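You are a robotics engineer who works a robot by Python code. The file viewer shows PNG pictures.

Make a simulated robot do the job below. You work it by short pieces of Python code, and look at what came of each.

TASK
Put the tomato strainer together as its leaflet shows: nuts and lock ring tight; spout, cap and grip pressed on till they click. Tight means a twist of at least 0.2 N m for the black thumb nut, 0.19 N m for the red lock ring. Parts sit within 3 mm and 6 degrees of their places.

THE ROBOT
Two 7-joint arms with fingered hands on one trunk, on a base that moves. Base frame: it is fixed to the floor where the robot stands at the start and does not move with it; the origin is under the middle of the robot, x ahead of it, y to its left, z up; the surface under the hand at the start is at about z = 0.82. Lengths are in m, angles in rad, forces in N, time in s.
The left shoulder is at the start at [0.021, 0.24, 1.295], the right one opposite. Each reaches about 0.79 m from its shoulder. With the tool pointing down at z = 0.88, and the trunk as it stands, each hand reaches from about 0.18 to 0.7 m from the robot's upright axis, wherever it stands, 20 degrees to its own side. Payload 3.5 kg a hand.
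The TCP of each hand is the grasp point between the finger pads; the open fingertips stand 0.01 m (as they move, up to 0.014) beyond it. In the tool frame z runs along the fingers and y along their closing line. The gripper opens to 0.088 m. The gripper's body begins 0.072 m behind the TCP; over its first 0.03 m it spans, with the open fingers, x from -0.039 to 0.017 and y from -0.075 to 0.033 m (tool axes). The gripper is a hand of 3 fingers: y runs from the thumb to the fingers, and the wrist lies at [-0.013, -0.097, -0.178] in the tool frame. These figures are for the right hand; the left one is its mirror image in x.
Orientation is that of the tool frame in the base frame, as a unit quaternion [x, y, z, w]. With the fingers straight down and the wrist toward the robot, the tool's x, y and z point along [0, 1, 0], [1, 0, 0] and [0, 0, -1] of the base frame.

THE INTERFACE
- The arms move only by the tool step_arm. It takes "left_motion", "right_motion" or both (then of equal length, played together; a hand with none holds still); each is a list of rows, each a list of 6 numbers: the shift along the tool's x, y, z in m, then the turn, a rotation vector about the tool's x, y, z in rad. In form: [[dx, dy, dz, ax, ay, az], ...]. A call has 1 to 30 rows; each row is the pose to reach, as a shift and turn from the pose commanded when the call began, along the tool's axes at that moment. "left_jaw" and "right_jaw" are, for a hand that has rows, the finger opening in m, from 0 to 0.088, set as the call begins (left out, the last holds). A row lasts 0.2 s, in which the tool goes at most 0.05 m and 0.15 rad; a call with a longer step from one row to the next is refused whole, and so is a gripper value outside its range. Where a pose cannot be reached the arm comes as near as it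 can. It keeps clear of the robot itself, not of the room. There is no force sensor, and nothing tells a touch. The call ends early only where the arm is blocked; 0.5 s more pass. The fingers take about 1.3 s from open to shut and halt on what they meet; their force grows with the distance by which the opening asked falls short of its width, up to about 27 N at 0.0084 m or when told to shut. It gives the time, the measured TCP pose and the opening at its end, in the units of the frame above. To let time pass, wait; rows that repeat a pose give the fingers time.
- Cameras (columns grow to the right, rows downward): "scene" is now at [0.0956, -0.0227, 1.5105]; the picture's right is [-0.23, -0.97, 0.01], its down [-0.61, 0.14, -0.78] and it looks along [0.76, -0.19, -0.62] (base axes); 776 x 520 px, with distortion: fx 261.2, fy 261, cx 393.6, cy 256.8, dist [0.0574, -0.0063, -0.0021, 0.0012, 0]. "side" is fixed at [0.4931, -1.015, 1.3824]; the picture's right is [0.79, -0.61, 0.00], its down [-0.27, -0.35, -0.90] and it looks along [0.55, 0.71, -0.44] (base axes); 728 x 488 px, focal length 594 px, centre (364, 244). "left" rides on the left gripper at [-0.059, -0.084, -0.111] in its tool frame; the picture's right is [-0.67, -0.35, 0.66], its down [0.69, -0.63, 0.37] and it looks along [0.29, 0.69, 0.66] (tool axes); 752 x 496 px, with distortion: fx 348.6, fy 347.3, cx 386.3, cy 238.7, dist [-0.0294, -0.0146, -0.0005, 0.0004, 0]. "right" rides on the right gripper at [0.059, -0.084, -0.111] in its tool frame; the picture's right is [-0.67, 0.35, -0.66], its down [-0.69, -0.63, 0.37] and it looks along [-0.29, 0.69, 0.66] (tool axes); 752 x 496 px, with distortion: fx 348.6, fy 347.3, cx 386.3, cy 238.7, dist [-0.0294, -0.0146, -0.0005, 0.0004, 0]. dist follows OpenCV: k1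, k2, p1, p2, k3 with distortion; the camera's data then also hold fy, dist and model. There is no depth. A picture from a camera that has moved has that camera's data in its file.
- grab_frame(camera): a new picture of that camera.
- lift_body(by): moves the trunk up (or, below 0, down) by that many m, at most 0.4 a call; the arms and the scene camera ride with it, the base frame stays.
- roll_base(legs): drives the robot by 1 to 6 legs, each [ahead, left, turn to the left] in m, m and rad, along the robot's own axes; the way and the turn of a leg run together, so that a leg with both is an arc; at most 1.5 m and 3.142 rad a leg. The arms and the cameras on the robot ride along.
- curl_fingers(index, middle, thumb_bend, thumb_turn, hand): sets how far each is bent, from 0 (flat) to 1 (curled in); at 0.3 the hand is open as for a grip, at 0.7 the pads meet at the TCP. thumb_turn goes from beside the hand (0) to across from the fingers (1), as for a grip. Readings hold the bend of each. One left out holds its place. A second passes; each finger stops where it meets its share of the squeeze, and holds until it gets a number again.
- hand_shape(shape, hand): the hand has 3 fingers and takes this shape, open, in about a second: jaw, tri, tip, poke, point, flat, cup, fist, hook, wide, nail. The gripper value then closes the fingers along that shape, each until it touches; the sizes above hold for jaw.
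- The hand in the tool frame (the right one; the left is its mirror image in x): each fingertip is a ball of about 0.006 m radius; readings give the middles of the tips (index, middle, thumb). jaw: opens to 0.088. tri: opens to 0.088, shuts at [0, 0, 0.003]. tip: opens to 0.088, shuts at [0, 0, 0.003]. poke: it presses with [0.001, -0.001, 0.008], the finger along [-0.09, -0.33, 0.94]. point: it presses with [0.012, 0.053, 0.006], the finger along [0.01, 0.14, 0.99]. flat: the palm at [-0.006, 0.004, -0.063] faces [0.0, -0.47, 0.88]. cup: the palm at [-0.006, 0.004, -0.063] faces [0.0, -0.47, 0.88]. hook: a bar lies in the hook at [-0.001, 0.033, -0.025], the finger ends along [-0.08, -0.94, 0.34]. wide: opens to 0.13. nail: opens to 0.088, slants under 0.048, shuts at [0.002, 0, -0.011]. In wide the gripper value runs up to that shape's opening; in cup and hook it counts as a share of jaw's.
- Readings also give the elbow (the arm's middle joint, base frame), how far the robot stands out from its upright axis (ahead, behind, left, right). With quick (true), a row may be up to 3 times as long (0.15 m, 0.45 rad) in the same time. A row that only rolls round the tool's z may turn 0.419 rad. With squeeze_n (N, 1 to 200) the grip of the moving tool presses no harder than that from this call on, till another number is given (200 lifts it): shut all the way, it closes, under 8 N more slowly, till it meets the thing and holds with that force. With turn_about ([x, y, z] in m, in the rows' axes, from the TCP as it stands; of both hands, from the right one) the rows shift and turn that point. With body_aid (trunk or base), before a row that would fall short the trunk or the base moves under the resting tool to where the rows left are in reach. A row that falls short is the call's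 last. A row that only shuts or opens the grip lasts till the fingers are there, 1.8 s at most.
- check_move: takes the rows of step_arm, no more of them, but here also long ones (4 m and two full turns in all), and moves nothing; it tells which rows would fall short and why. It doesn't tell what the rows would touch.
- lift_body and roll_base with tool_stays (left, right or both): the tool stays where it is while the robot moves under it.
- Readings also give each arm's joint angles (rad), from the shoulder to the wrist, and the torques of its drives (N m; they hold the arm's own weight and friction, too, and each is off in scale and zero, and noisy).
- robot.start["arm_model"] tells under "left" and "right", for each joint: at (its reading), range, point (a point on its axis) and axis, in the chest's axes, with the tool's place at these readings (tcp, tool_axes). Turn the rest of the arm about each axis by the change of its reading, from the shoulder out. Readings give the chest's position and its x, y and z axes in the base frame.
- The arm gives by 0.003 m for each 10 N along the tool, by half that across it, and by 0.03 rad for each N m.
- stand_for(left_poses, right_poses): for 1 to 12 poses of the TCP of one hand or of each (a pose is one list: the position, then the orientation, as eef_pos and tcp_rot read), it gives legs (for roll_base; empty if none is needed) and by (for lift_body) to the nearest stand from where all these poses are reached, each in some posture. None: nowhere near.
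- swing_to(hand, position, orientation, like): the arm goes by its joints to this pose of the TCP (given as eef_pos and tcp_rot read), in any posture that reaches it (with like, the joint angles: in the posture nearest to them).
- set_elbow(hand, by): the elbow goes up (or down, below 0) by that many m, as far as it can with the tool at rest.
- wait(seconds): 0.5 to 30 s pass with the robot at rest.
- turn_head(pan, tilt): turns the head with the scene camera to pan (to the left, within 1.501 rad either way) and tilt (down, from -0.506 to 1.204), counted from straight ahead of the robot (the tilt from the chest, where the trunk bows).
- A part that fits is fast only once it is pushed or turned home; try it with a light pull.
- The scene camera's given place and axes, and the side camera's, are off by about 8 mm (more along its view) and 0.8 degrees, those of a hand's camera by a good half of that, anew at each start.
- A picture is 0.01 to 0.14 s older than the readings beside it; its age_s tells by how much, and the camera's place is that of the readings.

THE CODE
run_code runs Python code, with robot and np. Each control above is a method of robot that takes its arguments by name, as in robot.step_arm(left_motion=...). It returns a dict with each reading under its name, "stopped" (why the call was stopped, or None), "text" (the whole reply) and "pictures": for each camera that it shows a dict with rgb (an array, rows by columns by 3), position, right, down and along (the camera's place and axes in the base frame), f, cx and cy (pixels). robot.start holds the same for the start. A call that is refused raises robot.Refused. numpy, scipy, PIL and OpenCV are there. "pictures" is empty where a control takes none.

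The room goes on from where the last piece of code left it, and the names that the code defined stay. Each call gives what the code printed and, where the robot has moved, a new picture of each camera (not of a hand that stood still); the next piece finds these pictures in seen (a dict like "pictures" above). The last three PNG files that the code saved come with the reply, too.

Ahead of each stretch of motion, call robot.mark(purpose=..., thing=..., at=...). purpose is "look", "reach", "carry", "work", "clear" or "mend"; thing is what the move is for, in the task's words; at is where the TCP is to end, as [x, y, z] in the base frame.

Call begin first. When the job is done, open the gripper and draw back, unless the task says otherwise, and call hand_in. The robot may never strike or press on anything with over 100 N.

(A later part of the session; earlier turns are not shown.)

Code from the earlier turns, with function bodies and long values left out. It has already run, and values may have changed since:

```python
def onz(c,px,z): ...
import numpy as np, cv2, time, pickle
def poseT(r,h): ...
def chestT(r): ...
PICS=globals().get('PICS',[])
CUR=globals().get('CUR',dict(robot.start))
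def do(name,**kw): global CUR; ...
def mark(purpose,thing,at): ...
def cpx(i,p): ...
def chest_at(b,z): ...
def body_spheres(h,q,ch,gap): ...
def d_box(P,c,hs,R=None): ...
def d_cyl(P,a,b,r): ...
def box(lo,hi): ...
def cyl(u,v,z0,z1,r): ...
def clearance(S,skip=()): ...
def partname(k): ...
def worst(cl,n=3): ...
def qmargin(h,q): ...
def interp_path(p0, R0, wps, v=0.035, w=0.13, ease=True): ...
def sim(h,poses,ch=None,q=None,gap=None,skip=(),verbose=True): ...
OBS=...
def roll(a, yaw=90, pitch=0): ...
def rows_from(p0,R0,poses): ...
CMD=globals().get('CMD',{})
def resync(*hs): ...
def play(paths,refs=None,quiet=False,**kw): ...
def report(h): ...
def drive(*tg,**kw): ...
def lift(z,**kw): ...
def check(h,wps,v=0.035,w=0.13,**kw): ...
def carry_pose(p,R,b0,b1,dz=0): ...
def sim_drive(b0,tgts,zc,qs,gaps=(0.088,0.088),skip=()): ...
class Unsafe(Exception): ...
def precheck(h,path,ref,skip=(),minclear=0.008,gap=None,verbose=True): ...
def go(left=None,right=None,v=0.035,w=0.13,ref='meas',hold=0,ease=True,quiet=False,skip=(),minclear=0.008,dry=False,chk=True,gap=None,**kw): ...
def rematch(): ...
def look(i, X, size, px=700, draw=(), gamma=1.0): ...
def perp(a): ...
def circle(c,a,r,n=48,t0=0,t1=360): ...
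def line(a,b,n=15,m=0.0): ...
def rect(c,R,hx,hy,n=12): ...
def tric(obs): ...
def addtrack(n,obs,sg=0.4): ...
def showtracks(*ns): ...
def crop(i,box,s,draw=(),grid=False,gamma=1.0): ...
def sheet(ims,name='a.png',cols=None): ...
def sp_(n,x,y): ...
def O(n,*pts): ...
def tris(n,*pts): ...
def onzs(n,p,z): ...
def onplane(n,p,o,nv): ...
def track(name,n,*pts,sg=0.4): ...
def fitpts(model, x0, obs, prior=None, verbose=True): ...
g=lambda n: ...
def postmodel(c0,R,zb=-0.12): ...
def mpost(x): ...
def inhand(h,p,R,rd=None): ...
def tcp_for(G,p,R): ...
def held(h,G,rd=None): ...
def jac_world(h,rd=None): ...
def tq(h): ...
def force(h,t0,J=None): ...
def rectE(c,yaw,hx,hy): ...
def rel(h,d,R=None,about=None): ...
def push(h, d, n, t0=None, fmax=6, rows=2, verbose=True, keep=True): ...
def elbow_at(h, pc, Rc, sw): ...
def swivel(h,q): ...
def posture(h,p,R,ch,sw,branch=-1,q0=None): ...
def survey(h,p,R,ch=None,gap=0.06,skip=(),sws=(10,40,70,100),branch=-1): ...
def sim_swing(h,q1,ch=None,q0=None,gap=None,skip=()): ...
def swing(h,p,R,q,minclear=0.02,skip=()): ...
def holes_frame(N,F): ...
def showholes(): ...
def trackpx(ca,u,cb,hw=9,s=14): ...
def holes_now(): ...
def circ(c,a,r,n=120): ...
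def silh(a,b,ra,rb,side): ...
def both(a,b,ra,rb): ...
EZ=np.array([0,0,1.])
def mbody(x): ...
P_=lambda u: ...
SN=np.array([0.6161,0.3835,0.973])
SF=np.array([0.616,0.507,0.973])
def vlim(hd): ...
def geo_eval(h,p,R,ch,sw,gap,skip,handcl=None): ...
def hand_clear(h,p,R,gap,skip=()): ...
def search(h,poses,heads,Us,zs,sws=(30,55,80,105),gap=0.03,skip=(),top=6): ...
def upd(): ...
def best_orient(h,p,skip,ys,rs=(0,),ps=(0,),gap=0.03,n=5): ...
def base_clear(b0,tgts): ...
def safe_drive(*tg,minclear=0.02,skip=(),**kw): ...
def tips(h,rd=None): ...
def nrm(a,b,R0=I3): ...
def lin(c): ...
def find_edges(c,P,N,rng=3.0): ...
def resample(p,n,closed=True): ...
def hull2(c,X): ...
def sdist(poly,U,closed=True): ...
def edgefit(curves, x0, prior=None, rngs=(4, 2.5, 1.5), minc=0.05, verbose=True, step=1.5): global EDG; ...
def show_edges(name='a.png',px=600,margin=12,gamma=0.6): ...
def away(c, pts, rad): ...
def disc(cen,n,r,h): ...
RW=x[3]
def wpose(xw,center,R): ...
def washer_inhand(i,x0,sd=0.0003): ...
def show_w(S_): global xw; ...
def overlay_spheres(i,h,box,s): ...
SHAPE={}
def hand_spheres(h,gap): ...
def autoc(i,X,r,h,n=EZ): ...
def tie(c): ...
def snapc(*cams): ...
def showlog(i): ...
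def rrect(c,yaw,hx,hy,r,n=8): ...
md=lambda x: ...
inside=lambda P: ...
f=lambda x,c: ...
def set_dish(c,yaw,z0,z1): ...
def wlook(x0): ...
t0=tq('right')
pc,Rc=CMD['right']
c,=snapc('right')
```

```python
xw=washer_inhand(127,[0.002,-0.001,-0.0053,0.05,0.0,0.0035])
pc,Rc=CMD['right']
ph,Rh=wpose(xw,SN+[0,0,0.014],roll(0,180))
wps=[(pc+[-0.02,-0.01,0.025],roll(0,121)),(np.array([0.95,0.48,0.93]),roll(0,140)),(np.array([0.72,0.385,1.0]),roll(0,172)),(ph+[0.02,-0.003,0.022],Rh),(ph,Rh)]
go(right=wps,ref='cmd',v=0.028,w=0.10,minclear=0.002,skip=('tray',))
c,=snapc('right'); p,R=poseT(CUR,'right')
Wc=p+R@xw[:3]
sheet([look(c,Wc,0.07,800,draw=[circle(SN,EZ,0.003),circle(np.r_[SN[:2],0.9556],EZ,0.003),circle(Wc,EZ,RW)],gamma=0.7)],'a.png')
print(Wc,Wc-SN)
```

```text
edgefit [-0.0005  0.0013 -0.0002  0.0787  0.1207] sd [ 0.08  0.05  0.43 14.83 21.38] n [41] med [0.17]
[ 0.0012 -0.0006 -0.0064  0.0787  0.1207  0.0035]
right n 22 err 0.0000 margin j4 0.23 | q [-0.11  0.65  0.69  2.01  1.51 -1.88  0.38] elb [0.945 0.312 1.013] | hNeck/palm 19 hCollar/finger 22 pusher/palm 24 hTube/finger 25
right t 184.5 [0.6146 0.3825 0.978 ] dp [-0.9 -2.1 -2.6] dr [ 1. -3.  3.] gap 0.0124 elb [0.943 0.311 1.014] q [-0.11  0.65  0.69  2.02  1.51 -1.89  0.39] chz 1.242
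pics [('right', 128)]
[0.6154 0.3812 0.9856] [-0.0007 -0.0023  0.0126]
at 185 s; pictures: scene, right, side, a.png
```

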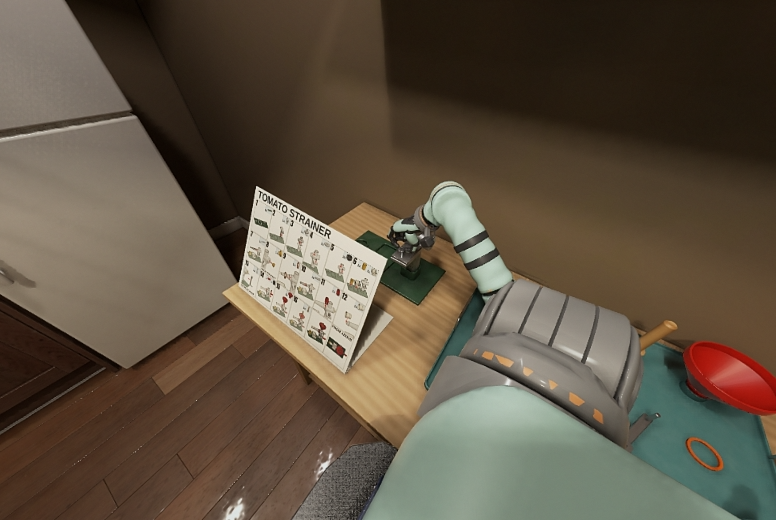

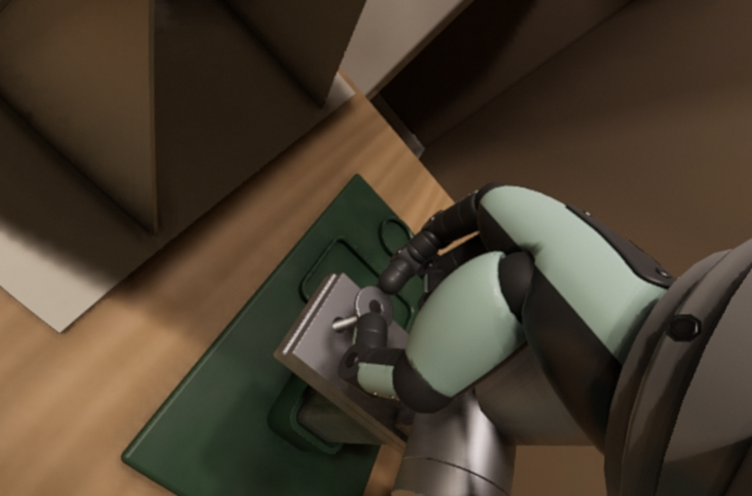

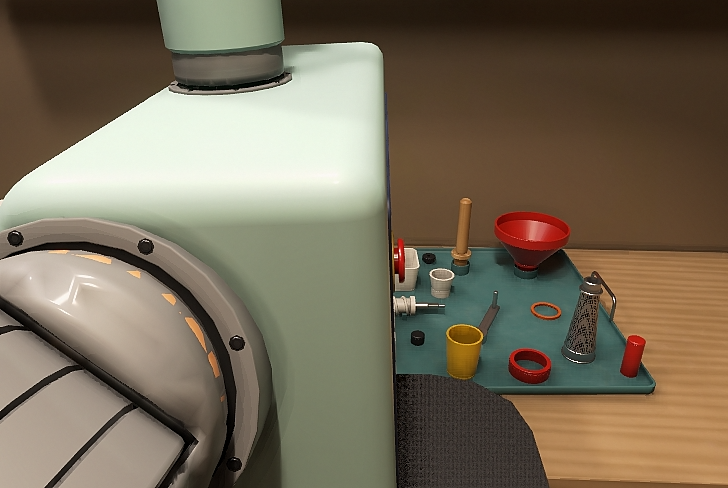

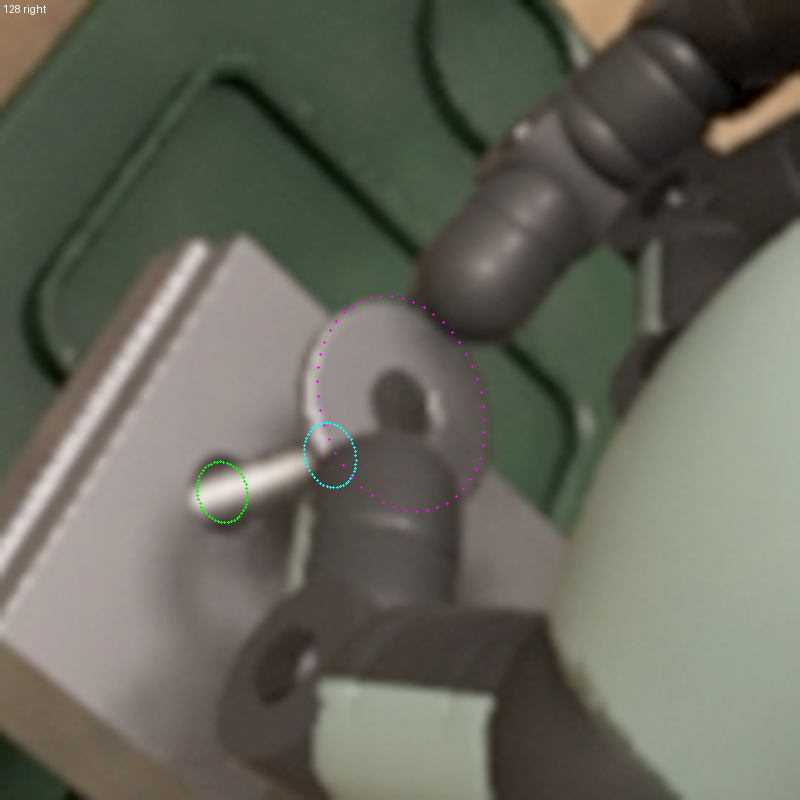

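```python
pc,Rc=CMD['right']; d=SN+[0,0,0.0042]-Wc
go(right=[(pc+d*[1,1,0.5],Rc),(pc+d,Rc)],ref='cmd',v=0.004,chk=False)
def slook(S):
    c,=snapc('right'); p,R=poseT(CUR,'right'); Wc=p+R@xw[:3]
    sheet([look(c,Wc,0.05,800,draw=[circle(S,EZ,0.0028),circle(np.r_[S[:2],0.9556],EZ,0.0037),circle(Wc,EZ,0.0034)],gamma=0.7),look(c,Wc,0.05,800,gamma=0.7)],'a.png')
    print(Wc,Wc-S); return Wc
Wc=slook(SN)
```

```text
right t 185.7 [0.6164 0.3871 0.9708] dp [ 0.2  0.2 -1.5] dr [ 1. -3.  3.] gap 0.0124 elb [0.946 0.31  1.009] q [-0.12  0.63  0.69  2.    1.5  -1.87  0.35] chz 1.242
pics [('right', 129)]
[0.6171 0.3855 0.9774] [0.001  0.002  0.0044]
at 186 s; pictures: scene, right, side, a.png
```

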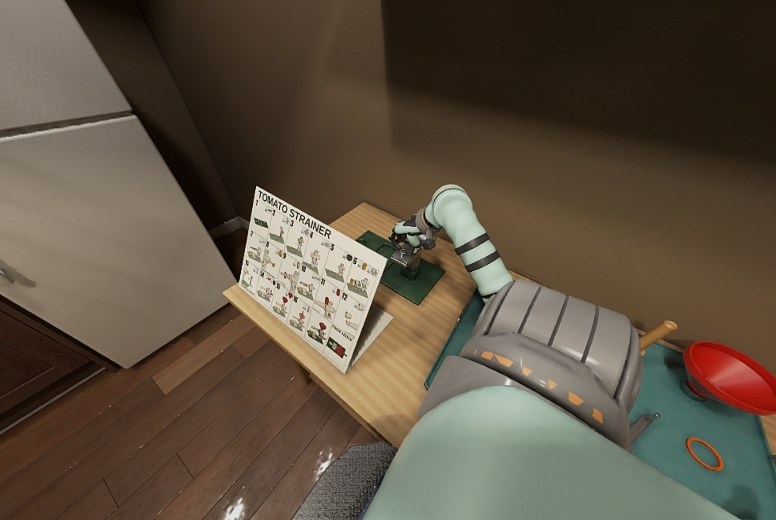

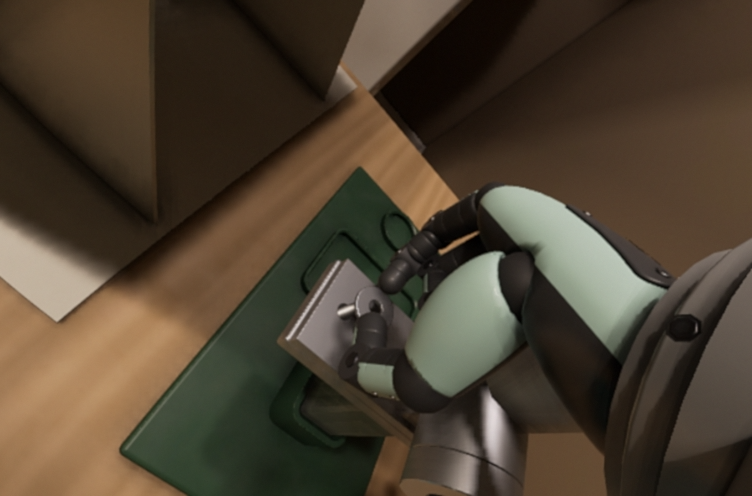

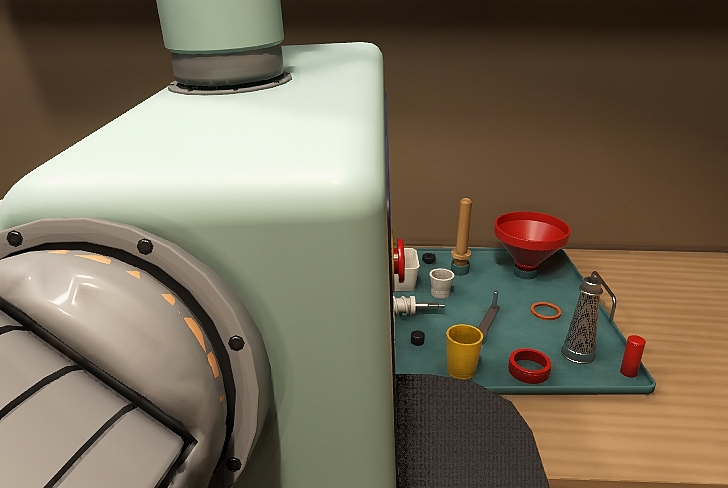

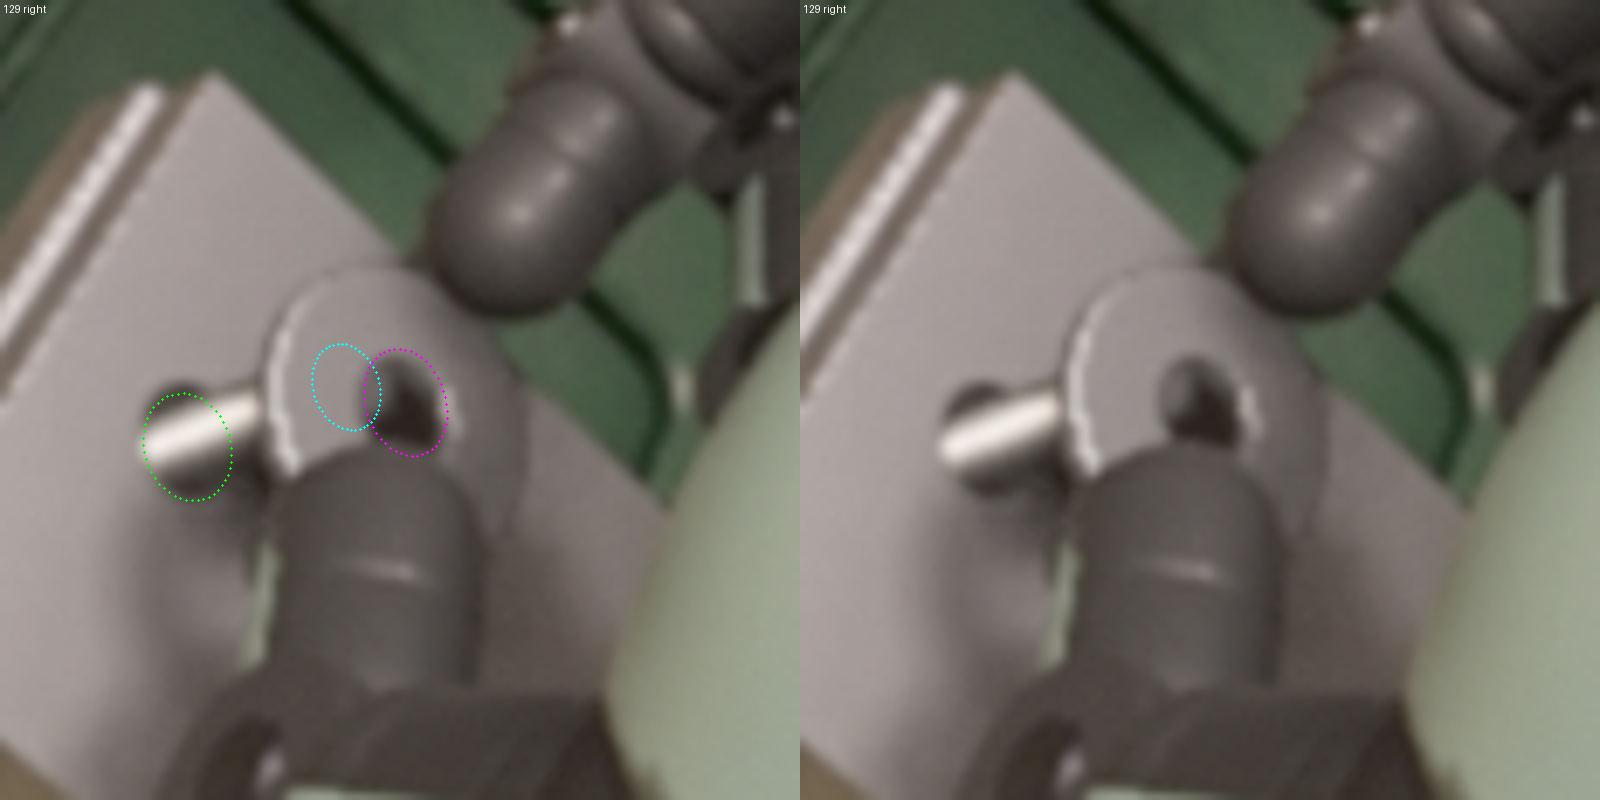

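```python
S_=onzs('a',(186,440),0.9556); H_=onzs('a',(403,403),Wc[2]); print(S_,H_,S_-H_)
pc,Rc=CMD['right']; d=S_-H_; d[2]=-0.001
go(right=[(pc+d,Rc)],ref='cmd',v=0.004,chk=False,hold=1)
Wc=slook(SN)
```

```text
[0.6158 0.3831 0.9556] [0.6173 0.3853 0.9774] [-0.0015 -0.0022 -0.0218]
right t 186.2 [0.6142 0.3839 0.97  ] dp [-0.6 -0.9 -1.3] dr [ 0. -4.  0.] gap 0.0125 elb [0.948 0.308 1.006] q [-0.11  0.63  0.69  2.01  1.49 -1.87  0.35] chz 1.242
pics [('right', 130)]
[0.6155 0.3823 0.9763] [-0.0006 -0.0012  0.0033]
at 186 s; pictures: scene, side, a.png
```

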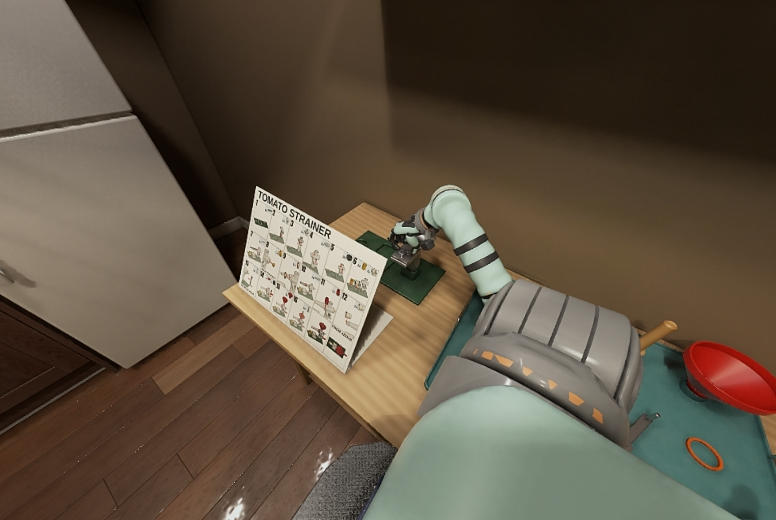

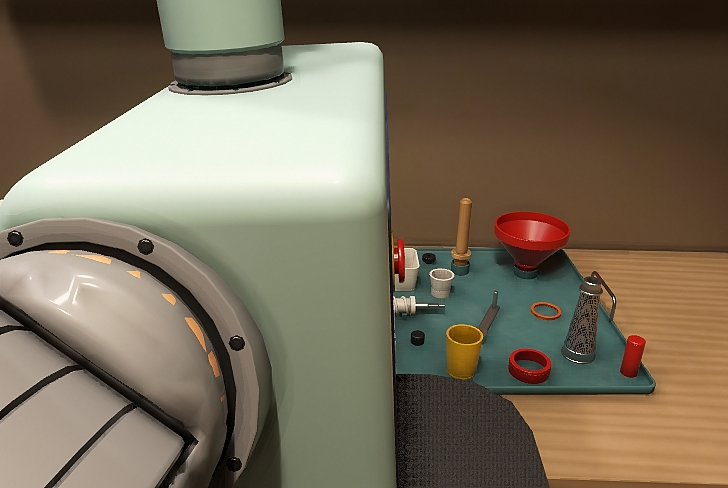

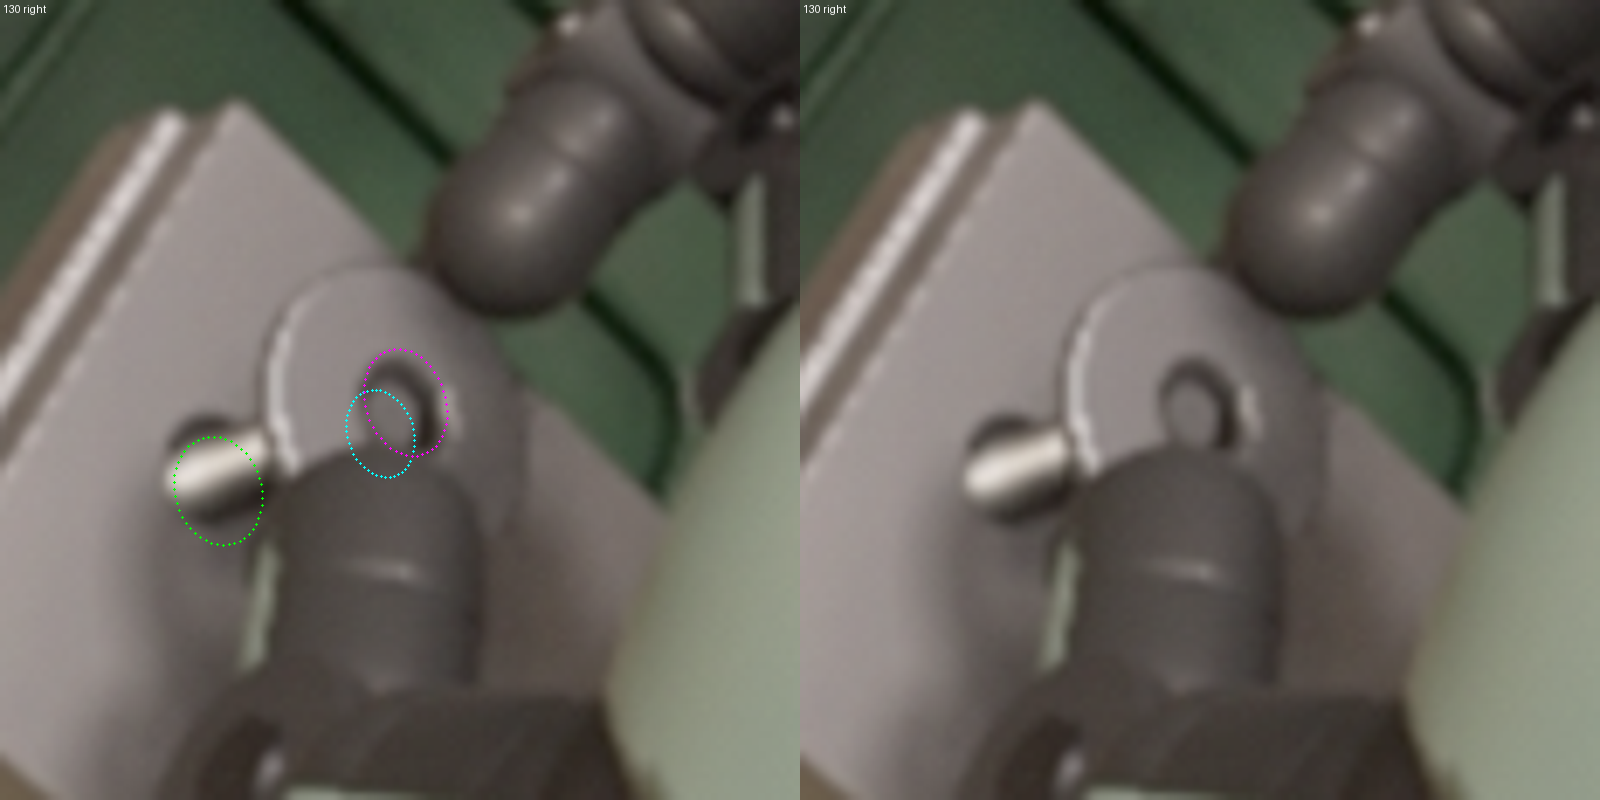

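```python
t0=tq('right')
push('right',[0,0,-0.0045],2,t0,fmax=2.5,rows=1,keep=False)
Wc=slook(SN)
```

```text
0 moved [-1.4  2.  -2.4] F [-0.3 -0.5  0.7] gap 0.0129
1 moved [-0.6  0.5 -5.5] F [ 1.  -0.6 -0.6] gap 0.0133
pics [('right', 131)]
[0.6152 0.3841 0.9694] [-0.0009  0.0006 -0.0036]
at 187 s; pictures: scene, right, side, a.png
```

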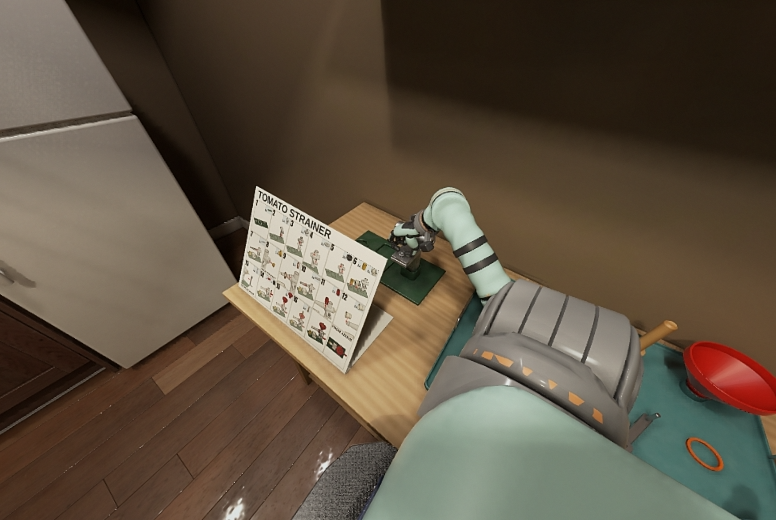

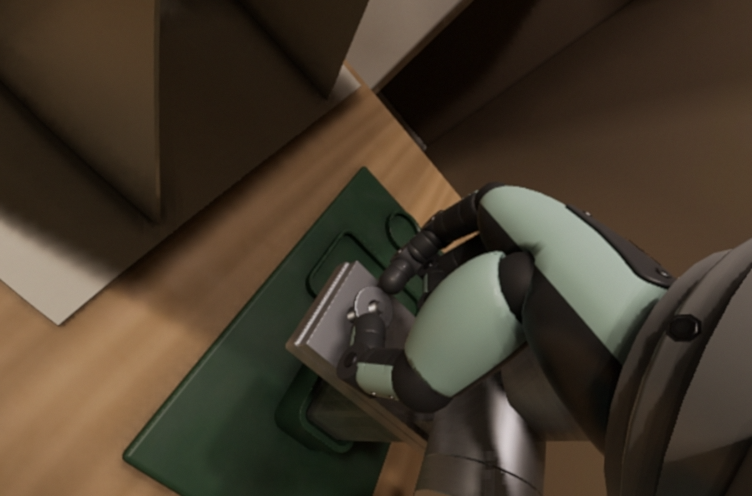

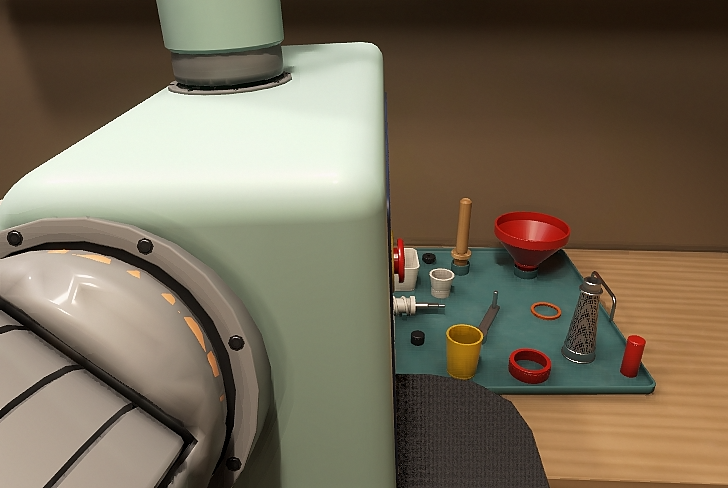

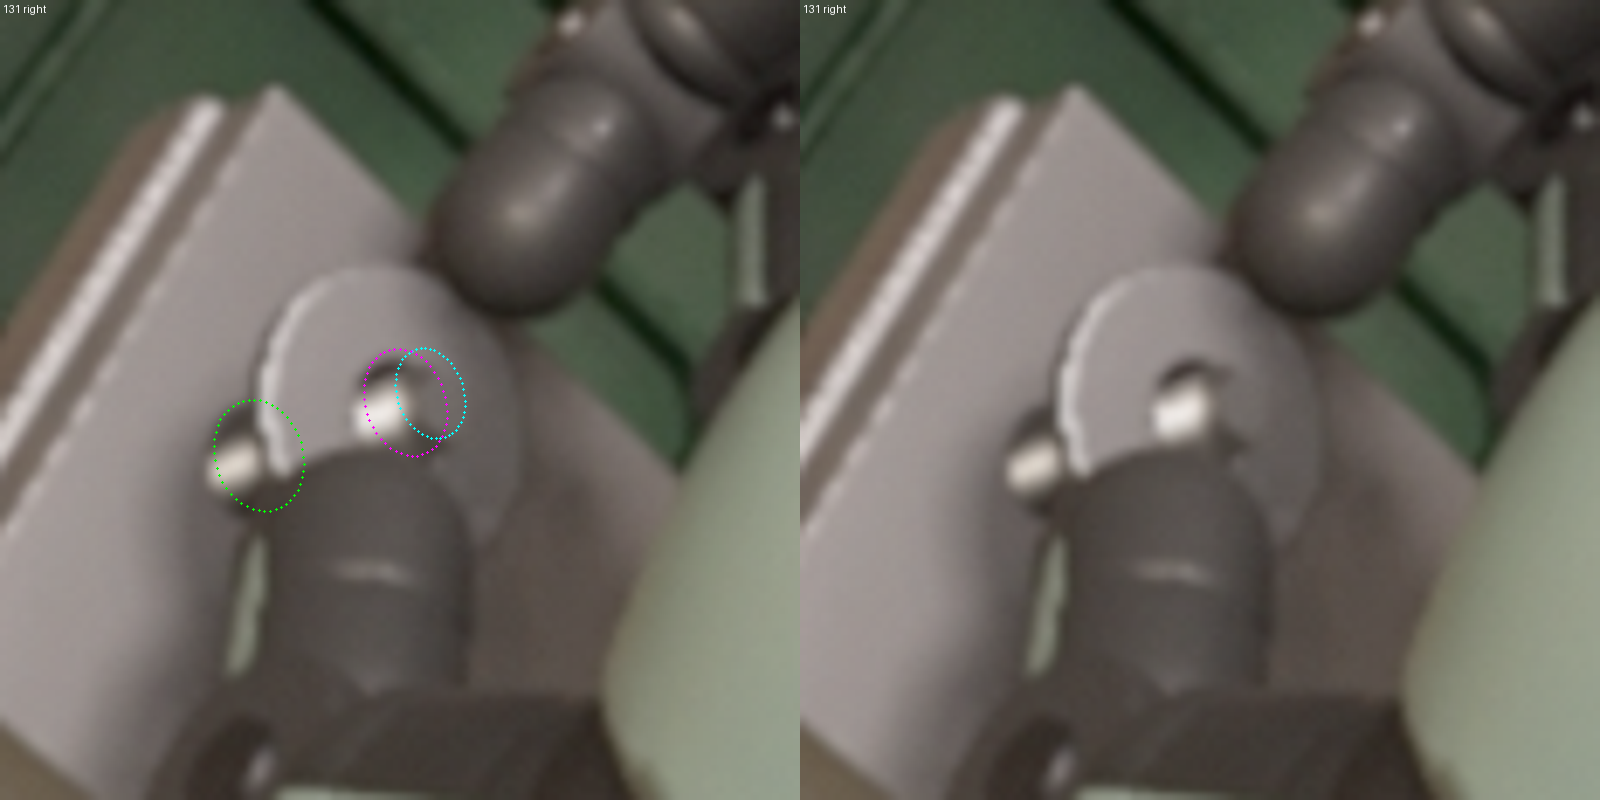

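```python
pc,Rc=CMD['right']
go(right=[(pc+[0.0003,-0.0007,-0.0085],Rc)],ref='cmd',v=0.0045,chk=False)
print(force('right',t0))
pc,Rc=CMD['right']
mark('clear','washer',pc+[0,0,0.04])
play({'right':[(pc,Rc)]*2+[(pc+[0.0,-0.001*k,0.01*k],Rc) for k in range(1,5)]},right_jaw=0.03)
c,=snapc('right')
sheet([look(c,np.r_[SN[:2],0.96],0.07,800,gamma=0.7)],'a.png')
```

```text
right t 188.1 [0.6146 0.3858 0.9558] dp [-0.4  1.7 -2.5] dr [ 0. -4.  3.] gap 0.0134 elb [0.948 0.301 0.999] q [-0.12  0.6   0.68  1.99  1.45 -1.83  0.3 ] chz 1.242
[ 0.9012 -0.1372  0.4064]
right t 190.6 [0.6181 0.3802 0.9954] dp [ 3.   0.1 -2.9] dr [ 0. -4.  0.] gap 0.0305 elb [0.943 0.322 1.022] q [-0.12  0.69  0.69  2.05  1.56 -1.91  0.45] chz 1.242
pics [('right', 132)]
at 191 s; pictures: scene, right, side, a.png
```

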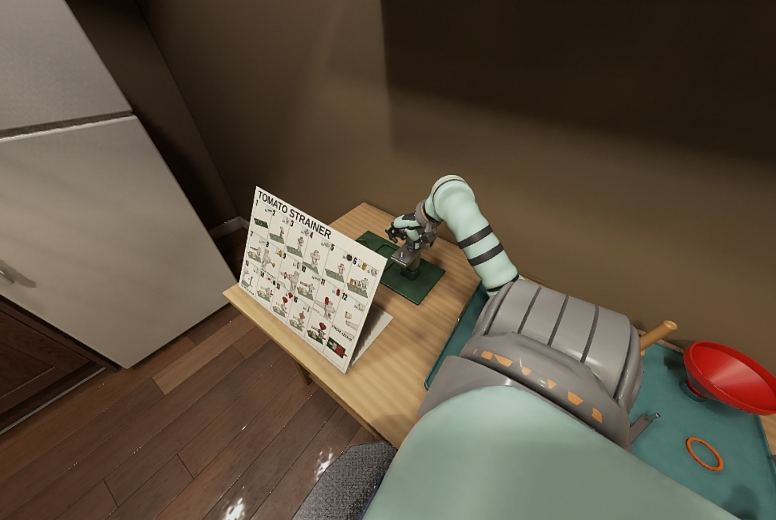

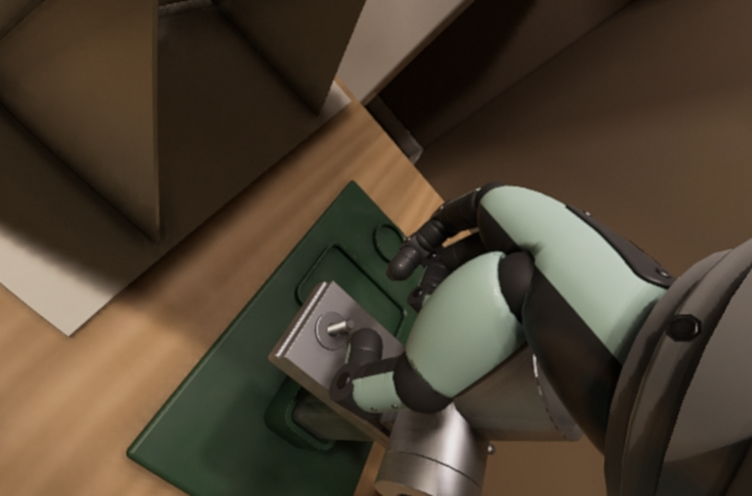

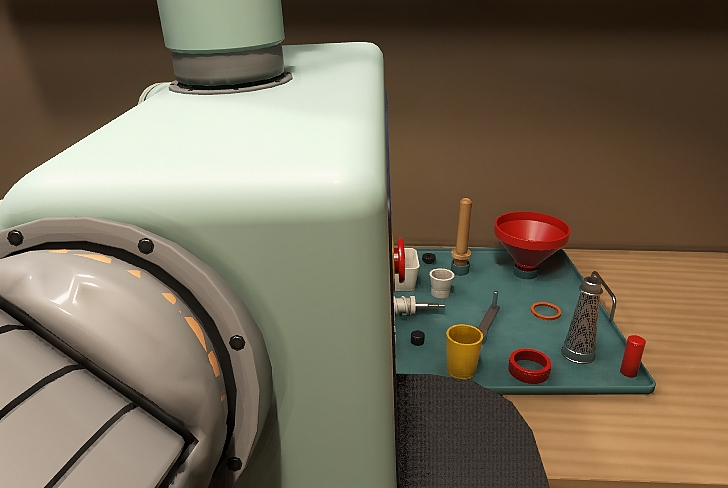

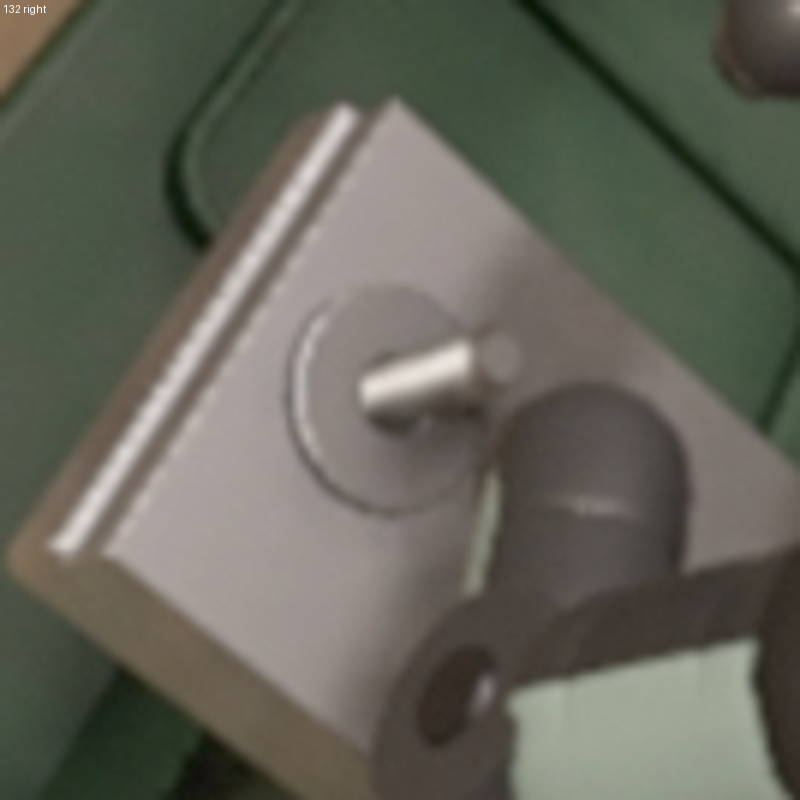

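```python
print(CUR["right joints allow a turn about the tool's z of"])
SHAPE['right']='jaw'
ch=chestT(CUR)
for nm,S in(('near',SN),('far',SF)):
    print(nm)
    for yaw in range(90,271,15):
        out=[]
        for a,pt in((0,0),(0,-15),(0,-30),(0,15)):
            R=roll(a,yaw,pt); p=np.r_[S[:2],0.9675]-R@[0,0,0.003]
            cl=hand_clear('right',p,R,0.032,('postP',)); k=min(cl,key=lambda k:cl[k][0])
            ge=[geo_eval('right',p,R,ch,sw,0.03,()) for sw in(30,60,90)]; ge=[x for x in ge if x]
            out.append('%s/%s %3.0f %s'%(k,partname(cl[k][1]),cl[k][0]*1e3,'ok' if ge and max(x[0] for x in ge)>0.02 else '--'))
        print(yaw,' | '.join(out))
print(roll(0,90,15)[:,2])
```

```text
[3.491, -1.92]
near
90 hNeck/finger  -6 ok | hNeck/finger -16 ok | hTube/finger -29 ok | leaflet/wrist -21 --
105 hNeck/finger -11 ok | hNeck/finger -22 ok | hNeck/finger -31 ok | leaflet/wrist -18 --
120 hNeck/finger  -9 ok | hTube/finger -15 ok | hTube/finger -28 ok | leaflet/cam -12 ok
135 hNeck/finger  -2 ok | hTube/finger -11 ok | hTube/finger -22 ok | leaflet/cam  -7 ok
150 hCollar/finger   2 ok | hCollar/finger  -7 ok | hTube/finger -12 ok | hNeck/finger   8 ok
165 hCollar/finger   8 ok | hCollar/finger   3 ok | hTube/finger  -0 ok | hNeck/finger  13 ok
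180 hNeck/palm  15 ok | hCollar/finger  14 ok | hTube/finger  14 ok | hNeck/finger  14 ok
195 hNeck/palm  13 ok | hNeck/palm  17 ok | hNeck/thumb  24 ok | hNeck/palm  13 ok
210 hNeck/palm   8 ok | hNeck/thumb  16 ok | hTube/thumb  22 ok | hNeck/palm   4 ok
225 hNeck/thumb   3 ok | hNeck/thumb  12 ok | hTube/thumb  19 ok | hNeck/palm  -6 ok
240 hNeck/thumb  -6 ok | hNeck/thumb   9 ok | hTube/thumb  16 ok | hNeck/palm -11 ok
255 hNeck/thumb -12 ok | hNeck/thumb   7 ok | hTube/thumb  15 ok | hNeck/thumb -25 ok
270 hNeck/thumb -13 ok | hNeck/thumb   7 ok | hTube/thumb  14 ok | hNeck/thumb -30 ok
far
90 hNeck/thumb -12 ok | hNeck/thumb   8 ok | hTube/thumb  15 ok | hNeck/thumb -29 ok
105 hNeck/thumb -10 ok | hNeck/thumb   9 ok | hTube/thumb  16 ok | hNeck/thumb -21 ok
120 hNeck/thumb  -2 ok | hNeck/thumb  11 ok | hTube/thumb  17 ok | hTube/thumb  -7 ok
135 hNeck/thumb   8 ok | hNeck/thumb  15 ok | hTube/thumb  20 ok | hTube/thumb  -1 ok
150 hTube/thumb  16 ok | hNeck/thumb  20 ok | hTube/thumb  23 ok | hTube/thumb   7 ok
165 hTube/thumb  22 ok | hNeck/thumb  24 ok | hNeck/thumb  26 ok | hTube/thumb  17 ok
180 hCollar/finger  21 ok | hCollar/finger  19 ok | hTube/finger  19 ok | hNeck/finger  19 ok
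195 hCollar/finger  13 ok | hCollar/finger   8 ok | hTube/finger   5 ok | hCollar/finger  18 ok
210 hCollar/finger   6 ok | hCollar/finger  -3 ok | hTube/finger  -8 ok | hNeck/finger  13 ok
225 hTube/finger   3 ok | hCollar/finger -10 ok | hTube/finger -18 ok | wall/wrist   7 ok
240 hNeck/finger  -5 ok | hTube/finger -13 ok | hTube/finger -25 ok | wall/wrist -12 --
255 hNeck/finger  -9 -- | hNeck/finger -19 ok | hTube/finger -28 ok | wall/wrist -23 --
270 hNeck/finger  -6 -- | hNeck/finger -16 ok | hTube/finger -28 ok | wall/wrist -25 --
[ 0.      0.2588 -0.9659]
at 191 s; pictures: none, as the robot has not moved
```

```python
N1=g('nut1'); 
for yaw in range(100,200,10):
    R=roll(0,yaw); p=N1+[0,0,-0.001]
    print(yaw,worst(hand_clear('right',p,R,0.04,('tray','table','nut1')),3), [ (sw,np.round(r,3).tolist() if r else None) for sw in(20,50,80) for r in [geo_eval('right',p,R,chestT(CUR),sw,0.026,('tray',))]])
for nm,S in(('near',SN),('far',SF)):
    print(nm)
    for yaw in range(110,251,10):
        out=[]
        for a,pt in((0,0),(8,0),(-8,0),(15,0),(-15,0),(0,-5)):
            R=roll(a,yaw,pt); p=np.r_[S[:2],0.9675]-R@[-0.0013,0.0005,0.003]
            cl=hand_clear('right',p,R,0.032,('postP',)); k=min(cl,key=lambda k:cl[k][0])
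            out.append('%s/%s %3.0f'%(k[:5],partname(cl[k][1])[:3],cl[k][0]*1e3))
        print(yaw,' | '.join(out))
sheet([look(i,N1,0.2,600,gamma=0.7) for i in(102,110,120)],'a.png')
```

```text
100 dishC1/thumb 13 dishB/thumb 14 wall/finger 20 [(20, [0.08, 0.456, 61.571]), (50, [0.082, 0.456, 51.895]), (80, [0.106, 0.456, 39.381])]
110 dishC1/thumb 12 dishB/thumb 12 wall/finger 19 [(20, [0.079, 0.464, 62.478]), (50, [0.083, 0.464, 50.535]), (80, [0.106, 0.464, 35.74])]
120 dishC1/thumb 13 dishB/thumb 13 wall/finger 20 [(20, [0.079, 0.475, 64.772]), (50, [0.086, 0.475, 51.251]), (80, [0.106, 0.475, 34.928])]
130 dishC1/thumb 15 dishB/thumb 15 wall/finger 22 [(20, [0.082, 0.487, 68.137]), (50, [0.091, 0.487, 53.867]), (80, [0.1, 0.487, 37.182])]
140 dishB/thumb 19 dishC1/thumb 19 wall/finger 25 [(20, [0.087, 0.501, 72.22]), (50, [0.091, 0.501, 57.977]), (80, [0.089, 0.501, 41.947])]
150 dishB/thumb 24 dishC1/thumb 24 wall/finger 29 [(20, [0.087, 0.516, 76.691]), (50, [0.082, 0.516, 63.11]), (80, [0.081, 0.516, 48.368])]
160 dishB/thumb 29 dishC1/thumb 30 wall/finger 34 [(20, [0.075, 0.532, 81.252]), (50, [0.075, 0.532, 68.838]), (80, [0.073, 0.532, 55.732])]
170 wall/wrist 27 dishB/thumb 34 dishC1/thumb 35 [(20, [0.058, 0.547, 85.622]), (50, [0.058, 0.547, 74.798]), (80, [0.056, 0.547, 63.564])]
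180 wall/wrist 10 dishB/thumb 40 dishC1/thumb 41 [(20, [0.041, 0.562, 89.484]), (50, [0.041, 0.562, 80.674]), (80, [0.039, 0.562, 71.577])]
190 wall/wrist -7 dishB/thumb 46 dishC1/thumb 47 [(20, None), (50, None), (80, None)]
near
110 hNeck/fin -10 | hNeck/fin  -7 | hNeck/fin -12 | hNeck/fin  -2 | hNeck/fin -12 | hNeck/fin -14
120 hNeck/fin  -8 | leafl/cam  -7 | hNeck/fin -13 | leafl/cam  -7 | hNeck/fin -15 | hNeck/fin -10
130 hNeck/fin  -3 | leafl/cam  -9 | hNeck/fin  -9 | leafl/cam -11 | hNeck/fin -14 | hNeck/fin  -4
140 hTube/fin   2 | leafl/cam  -8 | hNeck/fin  -5 | leafl/cam -11 | hNeck/fin -12 | hTube/fin  -1
150 hColl/fin   3 | leafl/cam  -4 | hNeck/fin  -2 | leafl/cam  -8 | hNeck/fin -11 | hColl/fin   0
160 hColl/fin   7 | leafl/cam   5 | hNeck/fin   1 | leafl/cam  -2 | hNeck/fin  -9 | hColl/fin   5
170 hColl/fin  12 | hColl/fin  16 | hNeck/fin   4 | leafl/cam  15 | hNeck/fin  -7 | hColl/fin  10
180 hNeck/pal  16 | hColl/fin  21 | hNeck/pal   4 | hColl/fin  23 | hNeck/pal  -6 | hNeck/pal  16
190 hNeck/pal  15 | hColl/fin  26 | hNeck/pal   2 | hColl/fin  28 | hNeck/pal  -8 | hNeck/pal  15
200 hNeck/pal  13 | hTube/thu  24 | hNeck/pal   1 | hTube/thu  26 | hNeck/pal  -9 | hNeck/pal  14
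210 hNeck/pal   9 | hTube/thu  19 | hNeck/pal  -1 | hTube/thu  22 | hNeck/pal  -8 | hNeck/pal  11
220 hNeck/pal   6 | hTube/thu  14 | hNeck/thu  -4 | hTube/thu  17 | hNeck/thu -14 | hNeck/thu   9
230 hNeck/thu   1 | hTube/thu  10 | hNeck/thu -10 | hTube/thu  12 | hNeck/thu -15 | hNeck/thu   4
240 hNeck/thu  -5 | hNeck/thu   5 | hNeck/thu -13 | hTube/thu   8 | hNeck/thu -18 | hNeck/thu  -1
250 hNeck/thu -10 | hNeck/thu  -2 | hNeck/thu -15 | hTube/thu   5 | hNeck/thu -17 | hNeck/thu  -4
far
110 hNeck/thu  -9 | hNeck/thu -13 | hNeck/thu  -0 | hNeck/thu -16 | hTube/thu   5 | hNeck/thu  -3
120 hNeck/thu  -3 | hNeck/thu -12 | hTube/thu   6 | hNeck/thu -16 | hTube/thu   8 | hNeck/thu   1
130 hNeck/thu   3 | hNeck/thu  -8 | hTube/thu  10 | hNeck/thu -15 | hTube/thu  12 | hNeck/thu   6
140 hNeck/thu  10 | hNeck/thu  -1 | hTube/thu  13 | hNeck/thu -11 | hTube/thu  16 | hNeck/thu  11
150 hTube/thu  14 | hNeck/thu   6 | hTube/thu  18 | hNeck/thu  -4 | hTube/thu  20 | hTube/thu  16
160 hTube/thu  19 | hNeck/pal  11 | hTube/thu  22 | hNeck/pal   0 | hTube/thu  25 | hTube/thu  20
170 hTube/thu  23 | hNeck/pal  12 | hTube/thu  27 | hNeck/pal   2 | hTube/thu  29 | hTube/thu  24
180 hColl/fin  19 | hNeck/fin  10 | hColl/fin  23 | hNeck/fin   0 | hColl/fin  26 | hColl/fin  19
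190 hColl/fin  14 | hNeck/fin   6 | hColl/fin  18 | hNeck/fin  -4 | hColl/fin  21 | hColl/fin  13
200 hColl/fin   9 | hNeck/fin   3 | hColl/fin  13 | hNeck/fin  -7 | hColl/fin  17 | hColl/fin   7
210 hColl/fin   5 | hNeck/fin   0 | hColl/fin   9 | hNeck/fin  -8 | hColl/fin  12 | hColl/fin   2
220 hTube/fin   4 | hNeck/fin  -3 | hColl/fin   6 | hNeck/fin -10 | hColl/fin   9 | hColl/fin   0
230 hNeck/fin  -1 | hNeck/fin  -7 | hTube/fin   4 | hNeck/fin -12 | wall/wri   4 | hTube/fin  -2
240 hNeck/fin  -6 | hNeck/fin -11 | hNeck/fin  -0 | hNeck/fin -14 | wall/wri   2 | hNeck/fin  -8
250 hNeck/fin  -8 | hNeck/fin -11 | hNeck/fin  -5 | hNeck/fin -11 | hNeck/fin  -0 | hNeck/fin -12
at 191 s; pictures: a.png
```

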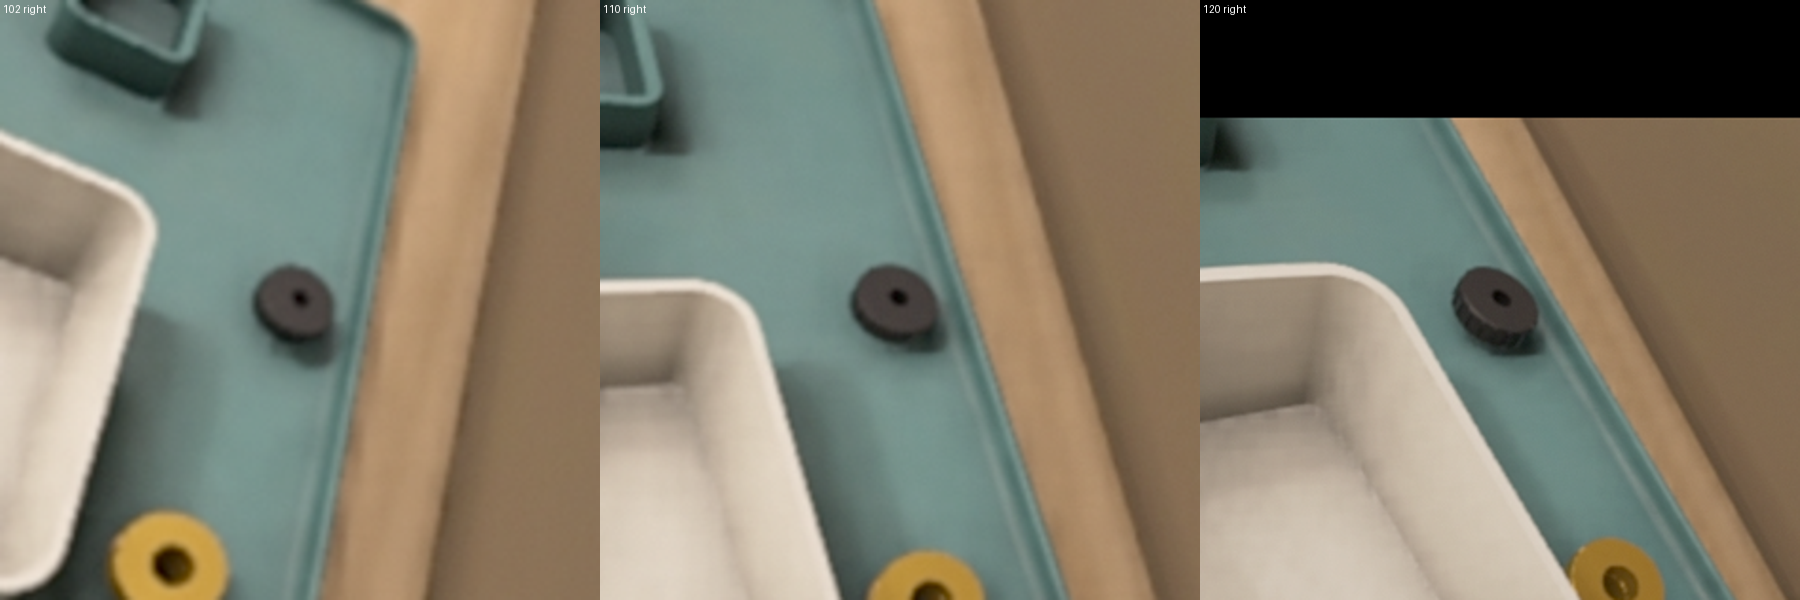

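```python
OBS['holder']=box([0.885,0.50,0.82],[0.925,0.55,0.85])
print(onz(PICS[120],np.array([40.,20.]),0.83),onz(PICS[120],np.array([80.,22.]),0.83))
NG=np.array([-0.0013,0.0005,0.003])   # rim centre of a nut in the tool frame
Rn=roll(-8,148); rim1=N1+[0,0,-0.0042]; pg=rim1-Rn@NG
# test strokes at far stud
ch=chestT(CUR)
pc,Rc=CMD['right']
wps=[(pc+[0.03,-0.003,0.02],Rc),(np.array([0.75,0.43,1.0]),roll(-2,170)),(pg+[-0.02,-0.02,0.075],Rn),(pg+[0,0,0.03],Rn)]
path=interp_path(pc,Rc,wps,0.04,0.13); q,e,W,mm=sim('right',path,gap=0.06,skip=('tray',))
def nutpose(S,z,yaw,a,G=None):
    R=roll(a,yaw); return np.r_[S[:2],z]-R@(NG if G is None else G),R
w2=[(pg,Rn),(pg+[0,0,0.08],Rn),(np.array([0.72,0.52,1.01]),roll(-8,190)),nutpose(SF,0.995,208,-8),nutpose(SF,0.9675,208,-8)]
q2,e,W,mm=sim('right',interp_path(*wps[-1],w2,0.04,0.13),q=q,gap=0.03,skip=('tray','nut1','postP'))
q3,e,W,mm=sim('right',[nutpose(SF,0.9675,y,-8) for y in range(208,119,-8)],q=q2,gap=0.03,skip=('postP',))
q4,e,W,mm=sim('right',[nutpose(SF,0.9675,y,-8) for y in range(120,209,8)],q=q3,gap=0.034,skip=('postP',))
```

```text
[0.8972 0.5202 0.83  ] [0.8977 0.5397 0.83  ]
right n 13 err 0.0000 margin j4 0.36 | q [-0.41  0.55  1.5   1.17  1.62 -1.74 -0.4 ] elb [1.052 0.292 1.029] | hTube/finger 3 hNeck/finger 13 dishB/thumb 20 dishC1/thumb 20
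right n 14 err 0.0000 margin j1 0.70 | q [ 0.15  0.97  0.72  1.07  2.02 -2.14 -0.35] elb [0.871 0.373 1.09 ] | hCollar/finger 10 hTube/finger 12 hNeck/finger 16 table/finger 19
right n 12 err 0.0000 margin j4 0.71 | q [-0.02  0.66  0.73  1.81  0.96 -1.83  1.16] elb [0.919 0.316 1.014] | hNeck/thumb 7 hTube/thumb 7 hCollar/finger 10 postS/thumb 29
right n 12 err 0.0000 margin j4 0.71 | q [ 0.12  1.    0.67  1.07  2.05 -2.07 -0.38] elb [0.878 0.377 1.096] | hTube/thumb 6 hNeck/thumb 6 hCollar/finger 10 postS/thumb 28
at 191 s; pictures: none, as the robot has not moved
```

```python
del OBS['holder']; OBS['holder']=box([0.855,0.49,0.82],[0.90,0.545,0.85])
SHAPE['right']=None
mark('reach','black thumb nut',pg)
wps=[(pc+[0.03,-0.003,0.02],Rc),(np.array([0.75,0.43,1.0]),roll(-2,170)),(pg+[-0.01,-0.005,0.065],Rn)]
go(right=wps,ref='cmd',v=0.04,w=0.13,skip=('tray',))
do('hand_shape',shape='jaw',hand='right')
c,=snapc('right')
def nutfit(c,x0,keep=None,z=None):
    z=x0[2] if z is None else z
    x=edgefit([(c['id'],lambda x,c:hull2(c,disc([x[0],x[1],z],EZ,x[2],0.008)),keep)],[x0[0],x0[1],0.0127],prior=[0.003,0.003,0.0005]); return np.r_[x[:2],z]
N1b=nutfit(c,N1); show_edges('b.png',600,25); print(N1b,N1)
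```

```text
right n 12 err 0.0000 margin j4 0.36 | q [-0.45  0.55  1.48  1.31  1.68 -1.8  -0.26] elb [1.062 0.291 1.034] | hNeck/finger 18 hTube/finger 22 wall/finger 35 dishB/thumb 42
right t 194.1 [0.9459 0.5946 0.9028] dp [-0.9  0.7 -1.6] dr [ 0. -2.  1.] gap 0.0303 elb [1.062 0.289 1.033] q [-0.44  0.55  1.48  1.31  1.68 -1.8  -0.25] chz 1.242
pics [('right', 133)]
edgefit [0.9561 0.6011 0.0131] sd [0.05 0.05 0.03] n [85] med [0.09]
[0.9561 0.6011 0.8404] [0.9568 0.5999 0.8404]
at 195 s; pictures: scene, right, side, b.png
```

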